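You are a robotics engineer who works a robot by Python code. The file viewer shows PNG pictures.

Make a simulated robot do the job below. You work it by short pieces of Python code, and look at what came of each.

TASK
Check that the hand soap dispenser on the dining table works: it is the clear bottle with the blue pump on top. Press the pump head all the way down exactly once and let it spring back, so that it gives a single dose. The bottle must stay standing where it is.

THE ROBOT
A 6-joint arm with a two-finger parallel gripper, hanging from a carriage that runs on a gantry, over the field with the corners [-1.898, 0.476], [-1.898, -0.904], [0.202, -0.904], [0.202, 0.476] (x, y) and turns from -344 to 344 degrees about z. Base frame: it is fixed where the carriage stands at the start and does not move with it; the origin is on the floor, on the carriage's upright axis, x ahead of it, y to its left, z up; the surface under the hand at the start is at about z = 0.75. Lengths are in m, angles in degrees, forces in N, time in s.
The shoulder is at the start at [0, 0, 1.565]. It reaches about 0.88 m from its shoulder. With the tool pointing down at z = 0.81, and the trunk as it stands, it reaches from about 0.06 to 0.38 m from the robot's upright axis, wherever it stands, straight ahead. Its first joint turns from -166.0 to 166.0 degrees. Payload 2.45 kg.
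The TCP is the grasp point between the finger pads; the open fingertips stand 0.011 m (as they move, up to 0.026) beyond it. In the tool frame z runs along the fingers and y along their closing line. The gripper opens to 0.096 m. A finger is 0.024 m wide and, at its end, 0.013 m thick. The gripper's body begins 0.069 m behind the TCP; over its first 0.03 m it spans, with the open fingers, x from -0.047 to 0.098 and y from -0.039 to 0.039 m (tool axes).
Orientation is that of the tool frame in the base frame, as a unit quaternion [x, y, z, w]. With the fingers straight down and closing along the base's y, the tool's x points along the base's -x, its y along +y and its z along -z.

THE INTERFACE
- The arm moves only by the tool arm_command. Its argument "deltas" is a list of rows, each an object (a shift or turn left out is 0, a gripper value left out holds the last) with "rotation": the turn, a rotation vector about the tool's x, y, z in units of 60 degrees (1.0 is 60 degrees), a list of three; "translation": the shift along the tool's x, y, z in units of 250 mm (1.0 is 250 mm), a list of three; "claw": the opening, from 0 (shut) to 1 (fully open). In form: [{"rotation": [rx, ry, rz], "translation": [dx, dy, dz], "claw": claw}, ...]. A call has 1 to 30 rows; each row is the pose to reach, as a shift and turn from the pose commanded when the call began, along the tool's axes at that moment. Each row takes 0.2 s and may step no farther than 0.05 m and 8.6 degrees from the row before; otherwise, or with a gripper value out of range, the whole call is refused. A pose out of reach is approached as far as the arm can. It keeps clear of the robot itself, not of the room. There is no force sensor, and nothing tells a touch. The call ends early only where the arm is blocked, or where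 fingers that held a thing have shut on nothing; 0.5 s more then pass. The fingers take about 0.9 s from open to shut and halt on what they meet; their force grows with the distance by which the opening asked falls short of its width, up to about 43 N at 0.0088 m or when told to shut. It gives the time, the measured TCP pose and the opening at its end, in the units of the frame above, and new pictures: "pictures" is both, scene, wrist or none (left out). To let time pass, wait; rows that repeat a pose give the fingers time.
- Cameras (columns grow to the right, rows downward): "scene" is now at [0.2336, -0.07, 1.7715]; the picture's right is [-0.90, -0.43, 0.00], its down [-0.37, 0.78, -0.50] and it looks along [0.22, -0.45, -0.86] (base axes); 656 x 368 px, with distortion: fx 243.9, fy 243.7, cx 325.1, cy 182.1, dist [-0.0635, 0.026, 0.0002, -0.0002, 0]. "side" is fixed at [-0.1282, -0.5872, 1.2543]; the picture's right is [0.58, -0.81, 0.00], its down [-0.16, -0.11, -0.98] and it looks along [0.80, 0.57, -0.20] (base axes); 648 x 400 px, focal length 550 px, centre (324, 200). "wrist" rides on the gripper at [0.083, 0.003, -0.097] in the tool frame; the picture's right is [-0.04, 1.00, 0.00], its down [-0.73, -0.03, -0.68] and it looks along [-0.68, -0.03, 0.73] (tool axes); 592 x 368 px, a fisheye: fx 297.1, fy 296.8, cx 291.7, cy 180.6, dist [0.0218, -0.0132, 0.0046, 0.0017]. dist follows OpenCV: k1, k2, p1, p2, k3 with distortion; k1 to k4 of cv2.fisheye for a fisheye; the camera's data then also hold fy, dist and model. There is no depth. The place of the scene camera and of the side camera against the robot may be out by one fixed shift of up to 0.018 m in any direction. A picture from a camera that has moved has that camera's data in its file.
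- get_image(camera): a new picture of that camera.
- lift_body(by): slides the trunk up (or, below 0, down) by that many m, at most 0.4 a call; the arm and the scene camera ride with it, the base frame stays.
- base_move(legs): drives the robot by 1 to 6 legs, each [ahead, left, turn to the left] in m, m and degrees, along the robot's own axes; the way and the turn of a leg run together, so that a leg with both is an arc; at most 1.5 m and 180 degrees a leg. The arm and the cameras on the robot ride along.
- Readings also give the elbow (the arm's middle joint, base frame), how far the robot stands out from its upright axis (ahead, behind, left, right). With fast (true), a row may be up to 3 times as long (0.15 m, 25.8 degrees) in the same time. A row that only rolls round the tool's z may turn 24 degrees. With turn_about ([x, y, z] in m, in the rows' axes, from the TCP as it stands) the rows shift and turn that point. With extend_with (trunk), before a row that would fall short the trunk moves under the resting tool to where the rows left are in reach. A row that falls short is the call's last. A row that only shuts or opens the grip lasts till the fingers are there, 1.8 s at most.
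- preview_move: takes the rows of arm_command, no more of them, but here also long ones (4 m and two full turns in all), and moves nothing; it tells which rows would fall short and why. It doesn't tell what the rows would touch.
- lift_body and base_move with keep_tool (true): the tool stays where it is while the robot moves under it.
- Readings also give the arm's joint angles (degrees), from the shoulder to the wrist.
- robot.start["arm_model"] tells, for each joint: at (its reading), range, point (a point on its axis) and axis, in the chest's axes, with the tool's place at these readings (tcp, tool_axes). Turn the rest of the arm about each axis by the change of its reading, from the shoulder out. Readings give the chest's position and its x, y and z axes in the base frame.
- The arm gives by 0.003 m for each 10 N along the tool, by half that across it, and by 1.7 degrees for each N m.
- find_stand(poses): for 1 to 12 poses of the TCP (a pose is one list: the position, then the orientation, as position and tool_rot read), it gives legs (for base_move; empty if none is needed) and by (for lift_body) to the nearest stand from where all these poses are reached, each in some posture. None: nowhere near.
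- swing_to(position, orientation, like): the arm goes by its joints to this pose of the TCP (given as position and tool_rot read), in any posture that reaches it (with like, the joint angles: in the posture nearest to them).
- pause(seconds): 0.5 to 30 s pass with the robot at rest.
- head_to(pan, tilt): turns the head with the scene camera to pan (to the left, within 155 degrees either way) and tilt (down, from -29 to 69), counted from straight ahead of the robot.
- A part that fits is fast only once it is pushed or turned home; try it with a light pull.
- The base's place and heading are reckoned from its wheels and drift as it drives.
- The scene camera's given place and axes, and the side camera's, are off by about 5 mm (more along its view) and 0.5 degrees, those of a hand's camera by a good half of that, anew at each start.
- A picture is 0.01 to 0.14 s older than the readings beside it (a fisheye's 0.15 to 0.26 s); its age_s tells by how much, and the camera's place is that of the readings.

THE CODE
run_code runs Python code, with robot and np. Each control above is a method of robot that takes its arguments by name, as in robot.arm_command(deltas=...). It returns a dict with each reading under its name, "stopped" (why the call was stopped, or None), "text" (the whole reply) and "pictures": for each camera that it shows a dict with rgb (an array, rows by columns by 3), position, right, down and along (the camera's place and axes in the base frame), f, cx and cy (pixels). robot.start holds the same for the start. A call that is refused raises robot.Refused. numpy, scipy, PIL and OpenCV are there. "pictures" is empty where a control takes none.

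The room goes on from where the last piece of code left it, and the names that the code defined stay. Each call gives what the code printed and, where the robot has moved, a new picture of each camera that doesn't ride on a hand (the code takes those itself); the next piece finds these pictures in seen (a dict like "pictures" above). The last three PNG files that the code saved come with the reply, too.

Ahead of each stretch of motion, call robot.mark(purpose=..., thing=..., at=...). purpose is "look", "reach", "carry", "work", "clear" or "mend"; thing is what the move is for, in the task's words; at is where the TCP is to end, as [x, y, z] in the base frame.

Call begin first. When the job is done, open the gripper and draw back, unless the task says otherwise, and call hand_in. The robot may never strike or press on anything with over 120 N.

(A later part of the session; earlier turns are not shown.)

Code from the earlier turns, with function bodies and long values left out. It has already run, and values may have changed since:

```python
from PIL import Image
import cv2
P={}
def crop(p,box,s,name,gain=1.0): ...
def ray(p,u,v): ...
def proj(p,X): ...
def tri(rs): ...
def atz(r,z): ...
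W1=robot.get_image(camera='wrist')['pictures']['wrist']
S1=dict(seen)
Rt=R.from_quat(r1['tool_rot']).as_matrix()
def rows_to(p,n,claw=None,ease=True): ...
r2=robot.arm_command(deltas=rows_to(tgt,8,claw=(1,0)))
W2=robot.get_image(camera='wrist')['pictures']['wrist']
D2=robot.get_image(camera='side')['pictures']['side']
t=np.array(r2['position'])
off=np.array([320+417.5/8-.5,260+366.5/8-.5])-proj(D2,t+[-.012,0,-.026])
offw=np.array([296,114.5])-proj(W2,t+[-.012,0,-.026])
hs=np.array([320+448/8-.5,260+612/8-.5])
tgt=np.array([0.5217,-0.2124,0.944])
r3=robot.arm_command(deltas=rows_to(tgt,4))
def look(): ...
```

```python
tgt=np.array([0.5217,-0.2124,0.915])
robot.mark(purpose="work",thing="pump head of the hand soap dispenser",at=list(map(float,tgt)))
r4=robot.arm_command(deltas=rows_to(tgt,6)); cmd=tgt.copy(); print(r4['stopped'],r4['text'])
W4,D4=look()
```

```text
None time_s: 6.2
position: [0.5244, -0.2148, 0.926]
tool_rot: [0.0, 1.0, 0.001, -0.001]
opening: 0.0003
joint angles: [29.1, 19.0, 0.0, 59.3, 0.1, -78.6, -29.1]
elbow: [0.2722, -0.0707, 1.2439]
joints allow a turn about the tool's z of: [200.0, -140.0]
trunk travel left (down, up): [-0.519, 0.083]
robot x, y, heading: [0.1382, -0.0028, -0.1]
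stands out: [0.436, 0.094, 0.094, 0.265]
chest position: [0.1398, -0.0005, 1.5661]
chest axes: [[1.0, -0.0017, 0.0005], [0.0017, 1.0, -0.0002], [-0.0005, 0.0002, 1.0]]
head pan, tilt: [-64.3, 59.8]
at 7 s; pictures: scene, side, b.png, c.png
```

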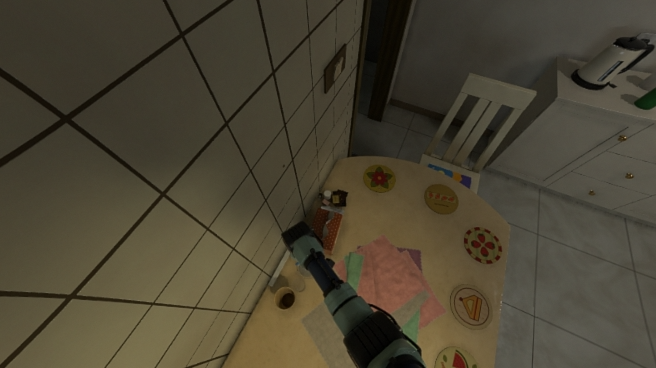

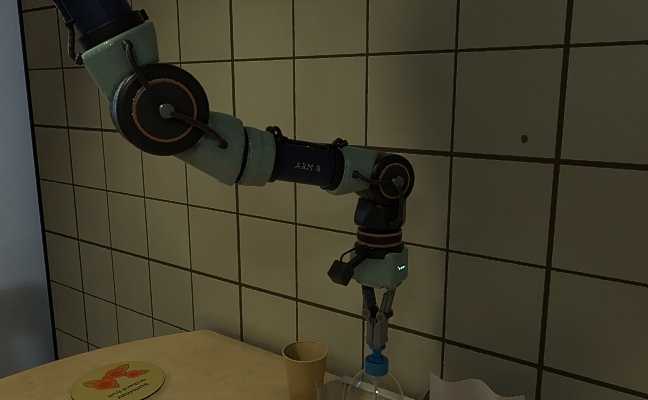

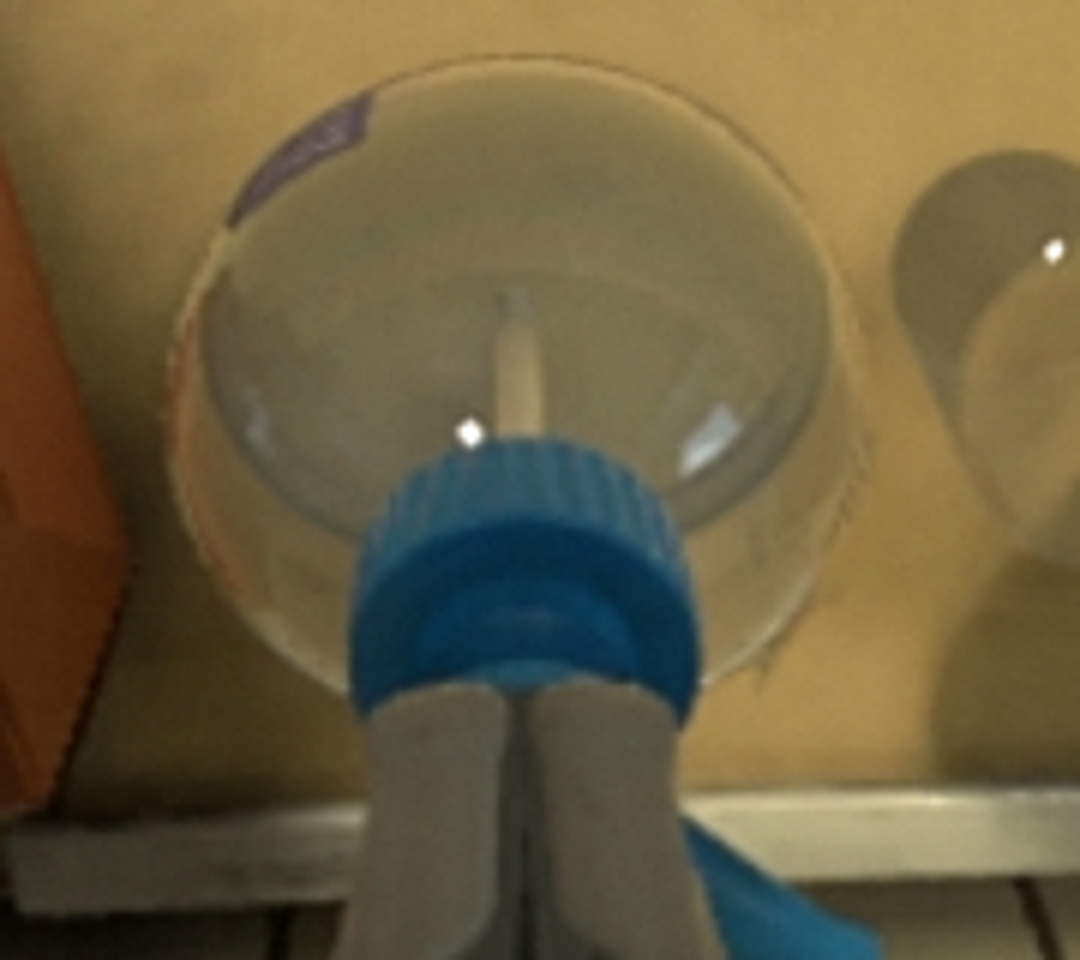

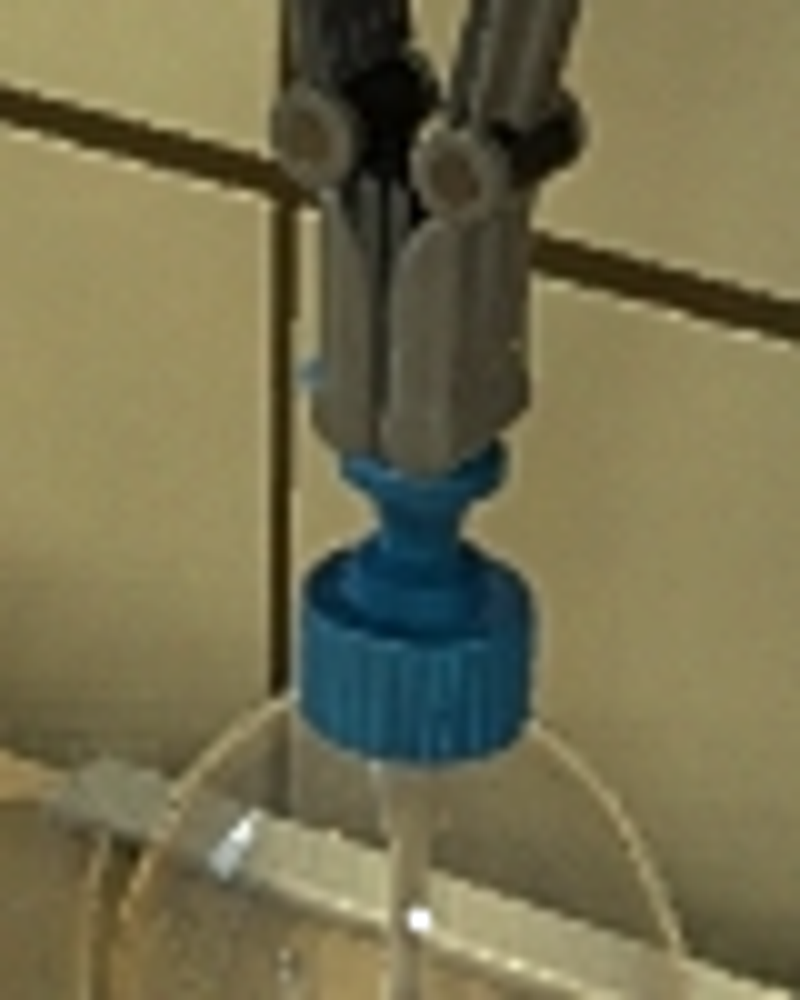

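```python
def avg(c,n=8):
    ps=[robot.get_image(camera=c) for _ in range(n)]
    p=dict(ps[-1]['pictures'][c]); p['rgb']=np.mean([x['pictures'][c]['rgb'] for x in ps],0); return p,ps[-1]
D4a,rr=avg('side'); print(rr['text'])
before=np.mean([P['side']['rgb'],D2['rgb'],S1['side']['rgb']],0)
def pan(a):
    im=Image.fromarray(np.clip(a*2.2,0,255).astype(np.uint8)).crop((358,322,394,382)); return np.array(im.resize((36*16,60*16),Image.LANCZOS))
Image.fromarray(np.hstack([pan(before),pan(D4a['rgb'])])).save('a.png')
crop(W4,(0,0,592,368),2,'b.png',1.3)
for v in range(330,380):
    o=[]
    for a in (before,D4a['rgb']):
        row=a[v,358:394]; m=np.clip(((row[:,2]-row[:,0])/(row.sum(1)+1)+0.1)/0.4,0,1); o+= [round(m.sum(),1), round((m*np.arange(358,394)).sum()/max(m.sum(),1e-6),1)]
    print(v,*o)
```

```text
taken
330 8.5 368.1 0.4 375.2
331 8.6 369.1 0.4 374.5
332 8.9 370.5 0.4 374.4
333 10.1 372.4 0.4 374.2
334 12.1 373.8 0.3 373.8
335 14.2 374.6 0.6 370.1
336 15.5 375.0 1.1 368.4
337 16.0 375.1 1.3 368.1
338 16.0 375.2 1.1 368.7
339 15.4 375.4 0.7 370.6
340 14.4 375.4 0.5 373.4
341 12.4 375.5 0.5 374.5
342 9.6 375.5 0.4 374.6
343 8.2 375.3 0.5 375.7
344 7.4 375.3 0.9 376.5
345 6.8 375.3 3.4 377.1
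346 6.0 375.2 7.2 377.0
347 5.2 375.1 10.2 377.0
348 5.0 375.1 11.6 376.9
349 4.9 375.0 10.8 376.9
350 4.9 375.0 9.0 376.7
351 4.9 375.0 7.7 376.5
352 5.3 375.0 7.5 376.3
353 6.5 374.8 8.2 376.0
354 9.1 374.4 10.2 375.5
355 12.8 374.3 13.5 375.4
356 16.3 374.1 16.6 375.3
357 19.0 374.2 18.8 375.4
358 20.8 374.3 20.4 375.5
359 22.1 374.4 21.4 375.7
360 22.6 374.6 21.8 375.8
361 22.8 374.6 22.1 376.0
362 23.1 374.6 22.3 376.1
363 23.3 374.5 22.1 376.2
364 23.1 374.5 22.0 376.1
365 22.8 374.4 22.5 376.0
366 23.2 374.3 22.5 376.0
367 23.2 374.3 22.5 376.0
368 23.0 374.4 22.4 376.0
369 22.8 374.5 22.3 375.9
370 22.6 374.5 22.2 376.0
371 22.3 374.5 21.7 376.1
372 21.5 374.6 20.7 376.2
373 20.4 374.8 19.0 376.5
374 18.3 374.9 16.0 376.6
375 15.0 375.1 10.7 376.9
376 9.0 375.2 3.9 376.7
377 2.7 374.9 0.9 376.0
378 0.3 372.9 0.0 370.1
379 0.0 370.4 0.0 367.6
at 8 s; pictures: a.png, b.png
```

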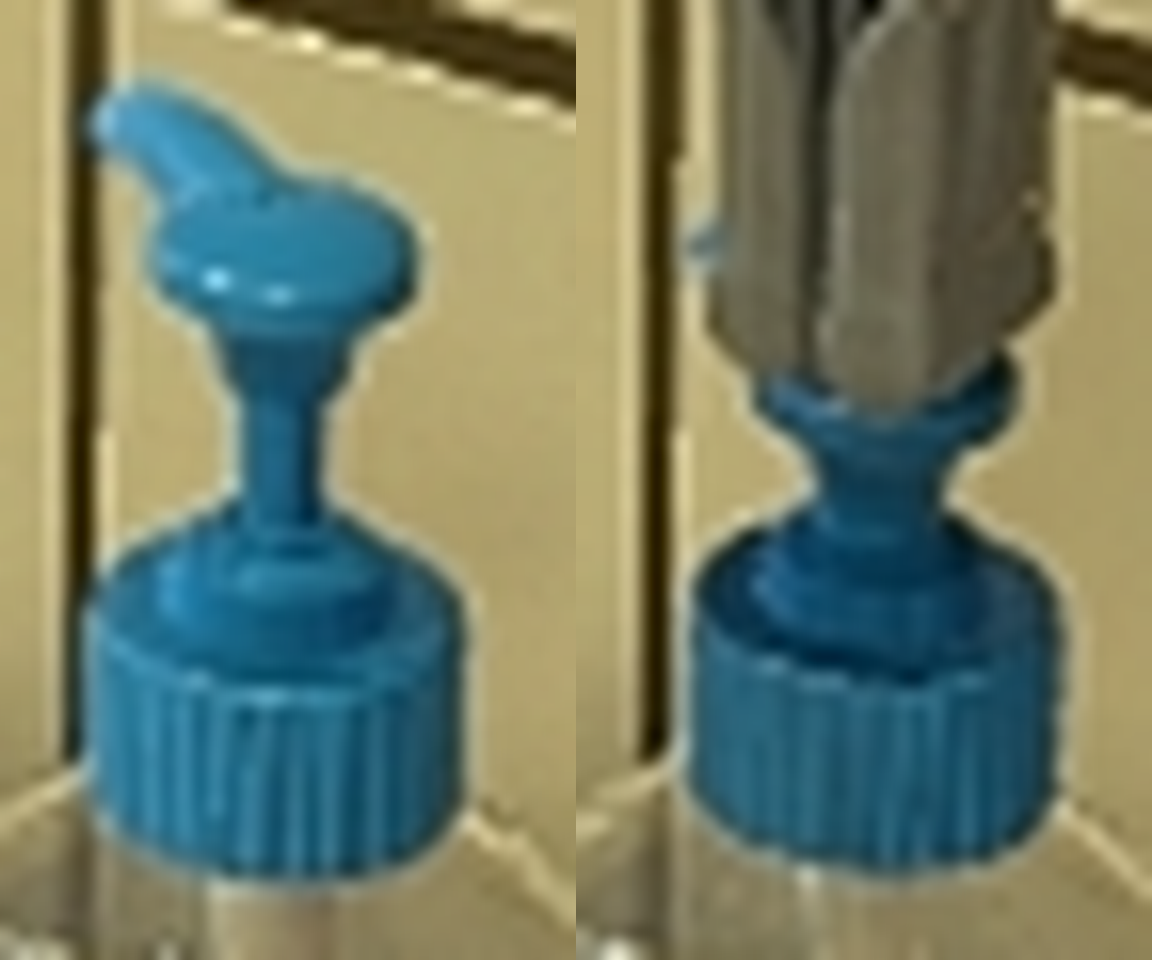

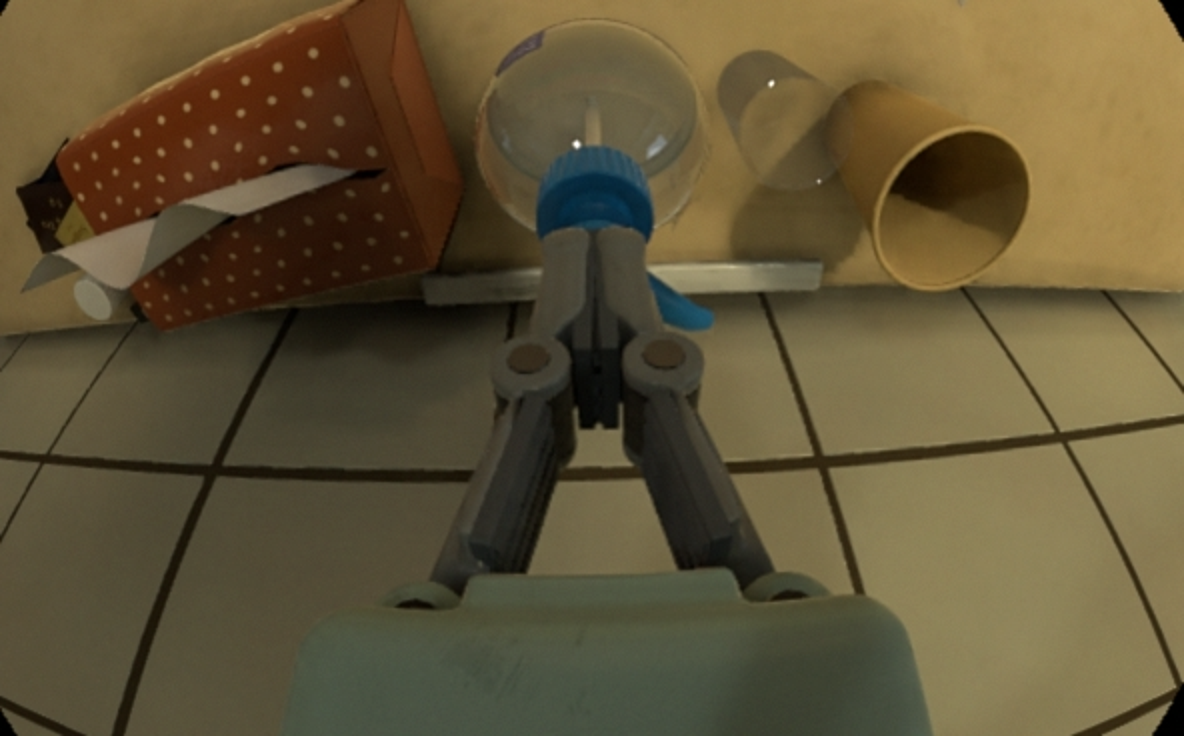

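```python
tgt=np.array([0.5187,-0.2112,0.911])
robot.mark(purpose="work",thing="pump head of the hand soap dispenser",at=[0.5217,-0.2135,0.925])
r5=robot.arm_command(deltas=rows_to(tgt,2)); cmd=tgt.copy(); print(r5['stopped'],r5['text'])
W5,D5=look()
D5a,_=avg('side',4)
Image.fromarray(np.hstack([pan(D4a['rgb']),pan(D5a['rgb'])])).save('a.png')
```

```text
None time_s: 8.2
position: [0.5236, -0.214, 0.9236]
tool_rot: [0.001, 1.0, 0.001, 0.001]
opening: 0.0003
joint angles: [29.1, 18.6, 0.0, 59.9, 0.1, -78.5, -29.1]
elbow: [0.2716, -0.0766, 1.2414]
joints allow a turn about the tool's z of: [200.0, -140.0]
trunk travel left (down, up): [-0.519, 0.083]
robot x, y, heading: [0.1382, -0.0028, -0.1]
stands out: [0.434, 0.094, 0.094, 0.264]
chest position: [0.1399, -0.0006, 1.566]
chest axes: [[1.0, -0.0017, 0.0006], [0.0017, 1.0, -0.0003], [-0.0006, 0.0003, 1.0]]
head pan, tilt: [-64.3, 59.8]
at 9 s; pictures: scene, side, b.png, c.png, a.png
```

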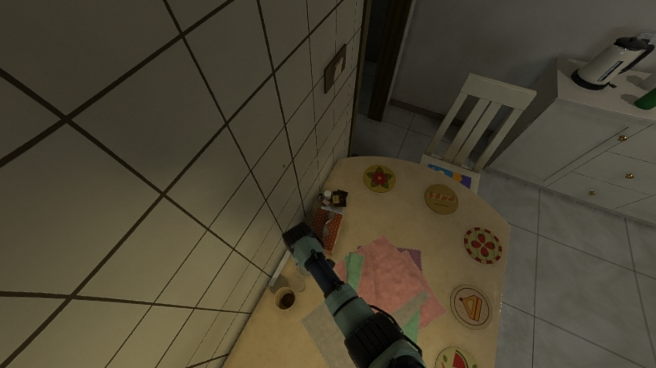

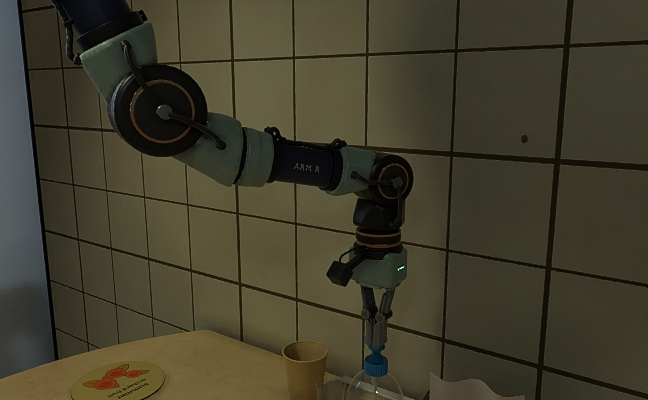

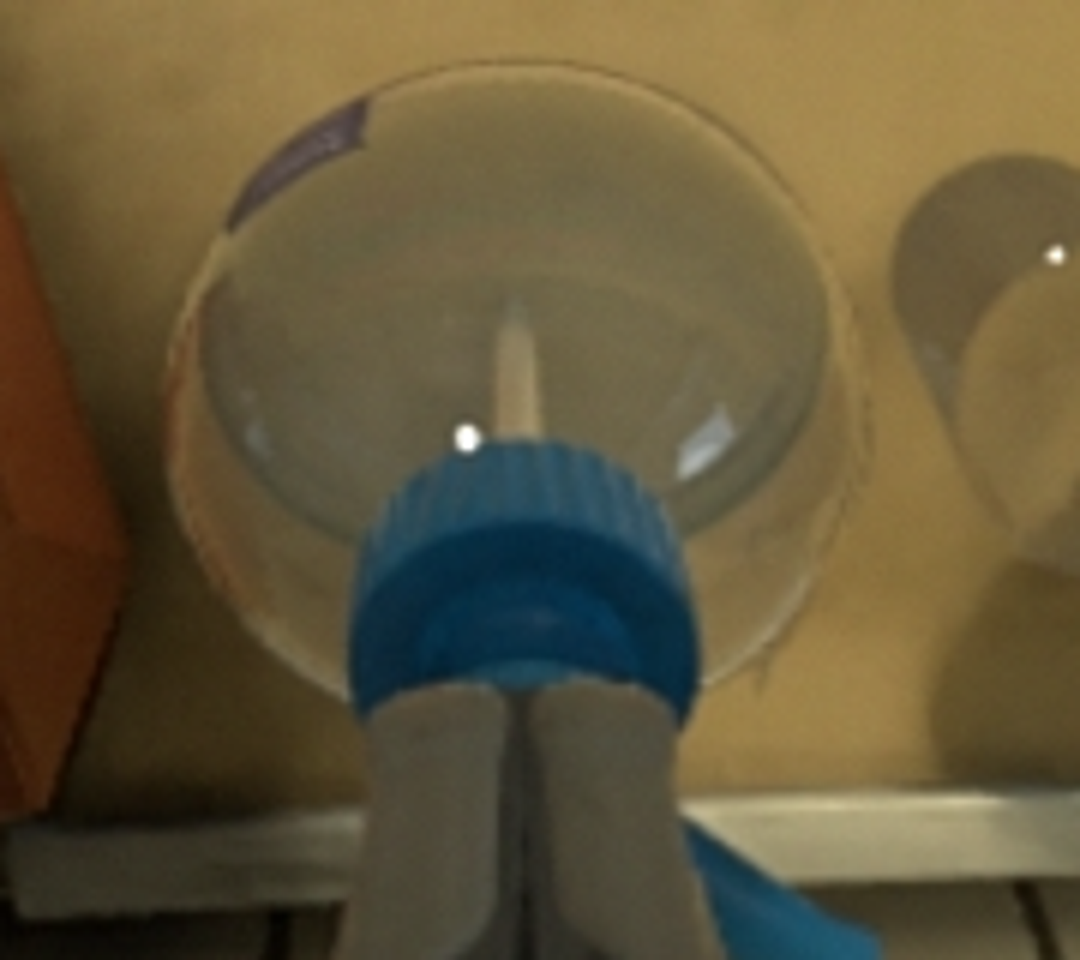

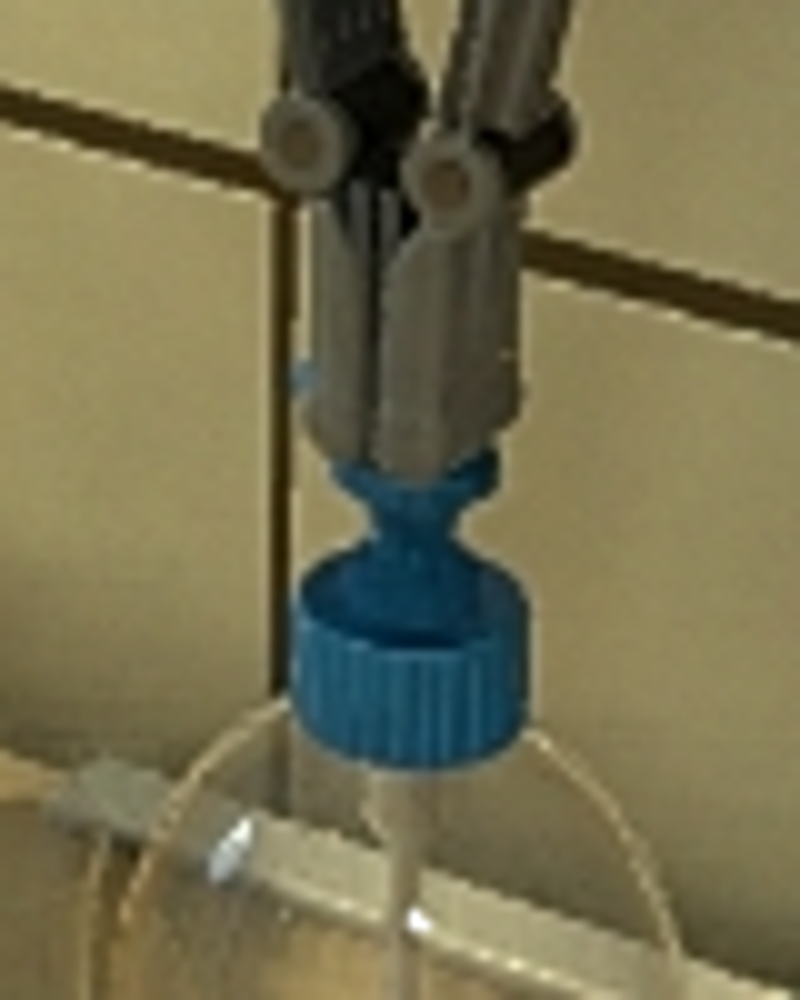

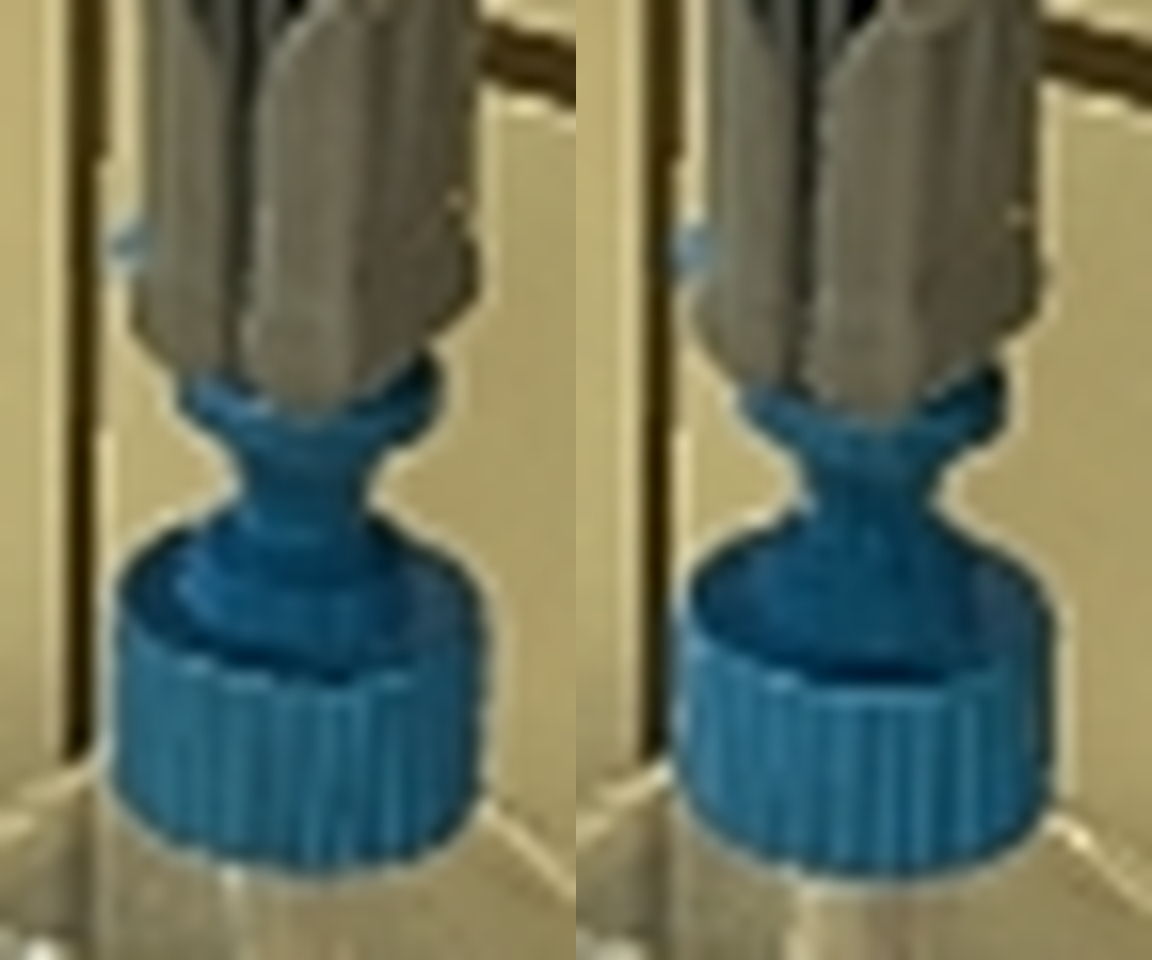

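```python
def shift(a,b,box):
    x0,y0,x1,y1=box; s=10; m=4
    A=cv2.resize(np.float32(a[y0:y1,x0:x1]),None,fx=s,fy=s,interpolation=cv2.INTER_CUBIC)
    B=cv2.resize(np.float32(b[y0-m:y1+m,x0-m:x1+m]),None,fx=s,fy=s,interpolation=cv2.INTER_CUBIC)
    res=cv2.matchTemplate(B,A,cv2.TM_CCOEFF_NORMED); _,mx,_,l=cv2.minMaxLoc(res); return (np.array(l)/s-m).round(2),round(mx,3)
print('knuckles',shift(D4a['rgb'],D5a['rgb'],(366,306,394,322)))
print('head',shift(D4a['rgb'],D5a['rgb'],(367,341,389,351)))
print('collar',shift(D4a['rgb'],D5a['rgb'],(366,356,391,379)))
print('collar vs start',shift(before,D5a['rgb'],(366,358,391,379)))
print('body',shift(D4a['rgb'],D5a['rgb'],(355,235,405,285)))
print('wrist collar',shift(W4['rgb'],W5['rgb'],(266,70,330,102)))
print('wrist nozzle',shift(W4['rgb'],W5['rgb'],(332,146,360,168)))
print('px per mm of stroke',proj(W5,[0.505,-0.2135,0.876])-proj(W5,[0.505,-0.2135,0.875]))
```

```text
knuckles (array([-0.8,  0.5]), 0.967)
head (array([-0.7,  0.4]), 0.976)
collar (array([-0.4,  0.4]), 0.965)
collar vs start (array([0.8, 0. ]), 0.919)
body (array([-1. ,  0.5]), 0.967)
wrist collar (array([-0.4,  0.7]), 0.99)
wrist nozzle (array([0.2, 0.3]), 0.993)
px per mm of stroke [-0.00331158  0.76459117]
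at 9 s; pictures: none, as the robot has not moved
```

```python
way=[(0.5207,-0.2120,0.916,0),(0.5217,-0.2124,0.924,0),(0.5217,-0.2124,0.934,0),(0.5217,-0.2124,0.948,0),(0.5217,-0.2124,0.968,0),(0.520,-0.2124,0.995,0.2),(0.515,-0.2124,1.022,0.5),(0.508,-0.2124,1.043,0.8),(0.502,-0.2124,1.056,1),(0.50,-0.2124,1.06,1)]
robot.mark(purpose="clear",thing="pump head of the hand soap dispenser",at=list(way[-1][:3]))
r6=robot.arm_command(deltas=[{'translation':[float(v) for v in Rt.T@(np.array(w[:3])-cmd)/.25],'claw':w[3]} for w in way]); cmd=np.array(way[-1][:3]); print(r6['stopped'],r6['text'])
D6,_=avg('side',4); W6=robot.get_image(camera='wrist')['pictures']['wrist']
print('head',shift(before,D6['rgb'],(367,330,389,348)),'collar',shift(before,D6['rgb'],(366,356,391,379)))
Image.fromarray(np.hstack([pan(before),pan(D6['rgb'])])).save('a.png')
crop(W6,(0,0,592,368),2,'b.png',1.3)
```

```text
None time_s: 11.0
position: [0.5011, -0.2136, 1.0613]
tool_rot: [0.001, 1.0, -0.001, 0.002]
opening: 0.0956
joint angles: [30.5, 13.1, 0.0, 93.8, 0.0, -106.7, -30.5]
elbow: [0.242, -0.0597, 1.2291]
joints allow a turn about the tool's z of: [200.0, -140.0]
trunk travel left (down, up): [-0.519, 0.083]
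robot x, y, heading: [0.1383, -0.0028, -0.1]
stands out: [0.411, 0.094, 0.094, 0.281]
chest position: [0.1396, -0.0004, 1.5658]
chest axes: [[1.0, -0.0017, 0.0], [0.0017, 1.0, 0.0], [0.0, 0.0, 1.0]]
head pan, tilt: [-64.3, 59.8]
head (array([ 0.3, -0.1]), 0.952) collar (array([0.3, 0. ]), 0.928)
at 11 s; pictures: scene, side, a.png, b.png
```

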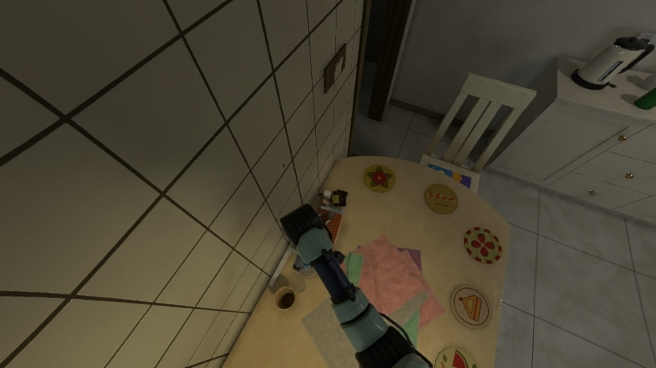

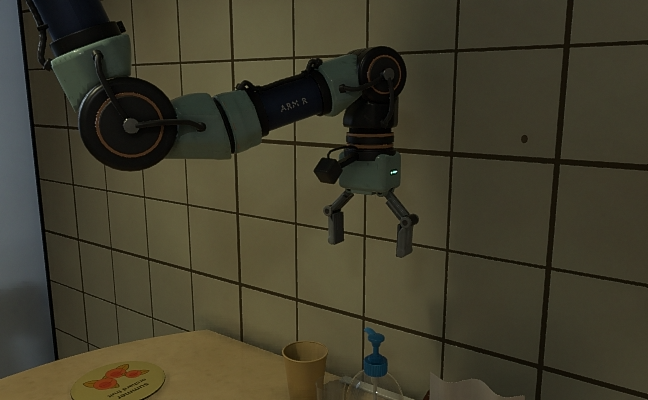

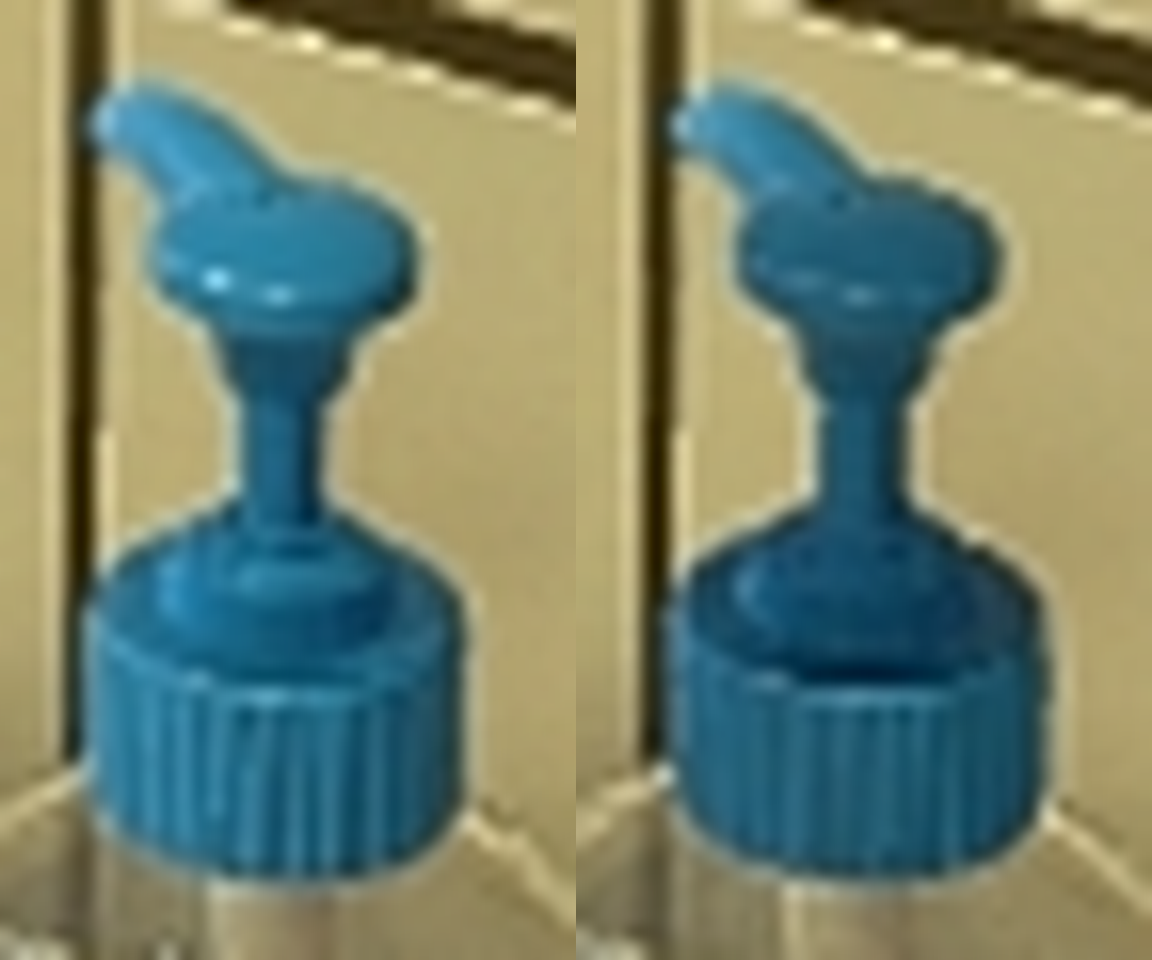

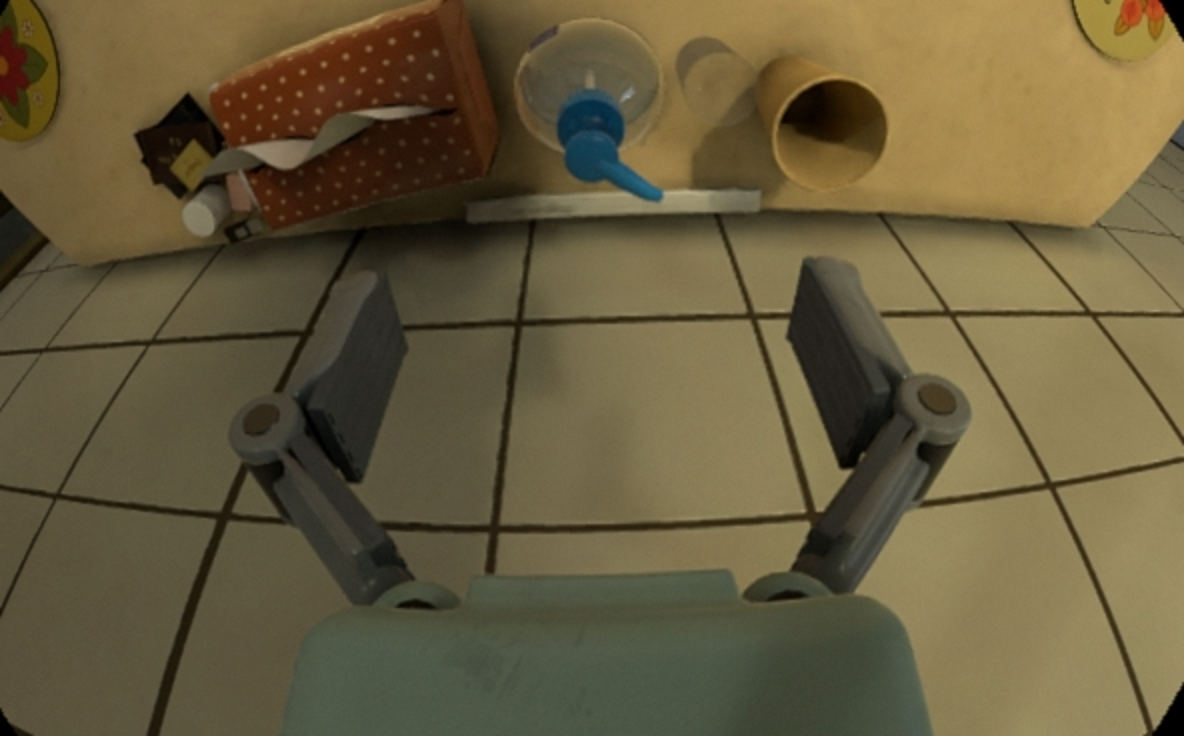

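```python
W6a,_=avg('wrist',6)
out=[]
for W in (W2,W5,W6a):
    u,v=proj(W,[0.545,-0.181,0.75]);print(u,v)
    im=Image.fromarray(np.clip(W['rgb']*1.7,0,255).astype(np.uint8)).crop((int(u)-22,int(v)-22,int(u)+22,int(v)+22)); out.append(np.array(im.resize((440,440),Image.BICUBIC)))
Image.fromarray(np.hstack(out)).save('a.png')
```

```text
321.15784435631474 51.43474465766829
326.1227235357737 67.23062435693491
316.7890408418598 48.04699879346913
at 11 s; pictures: a.png
```

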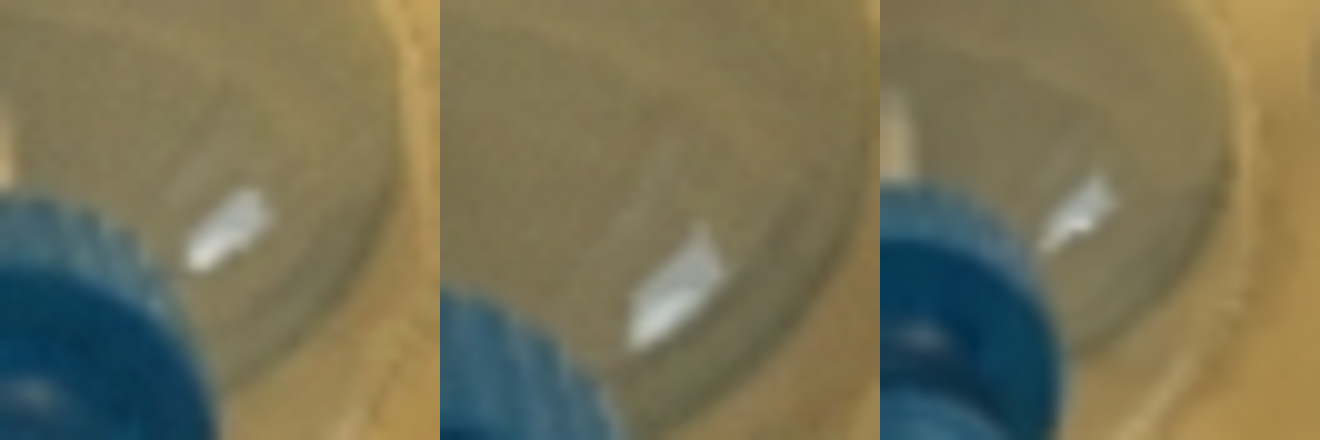

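Request:
hand_in()

```text
Handed in.
```

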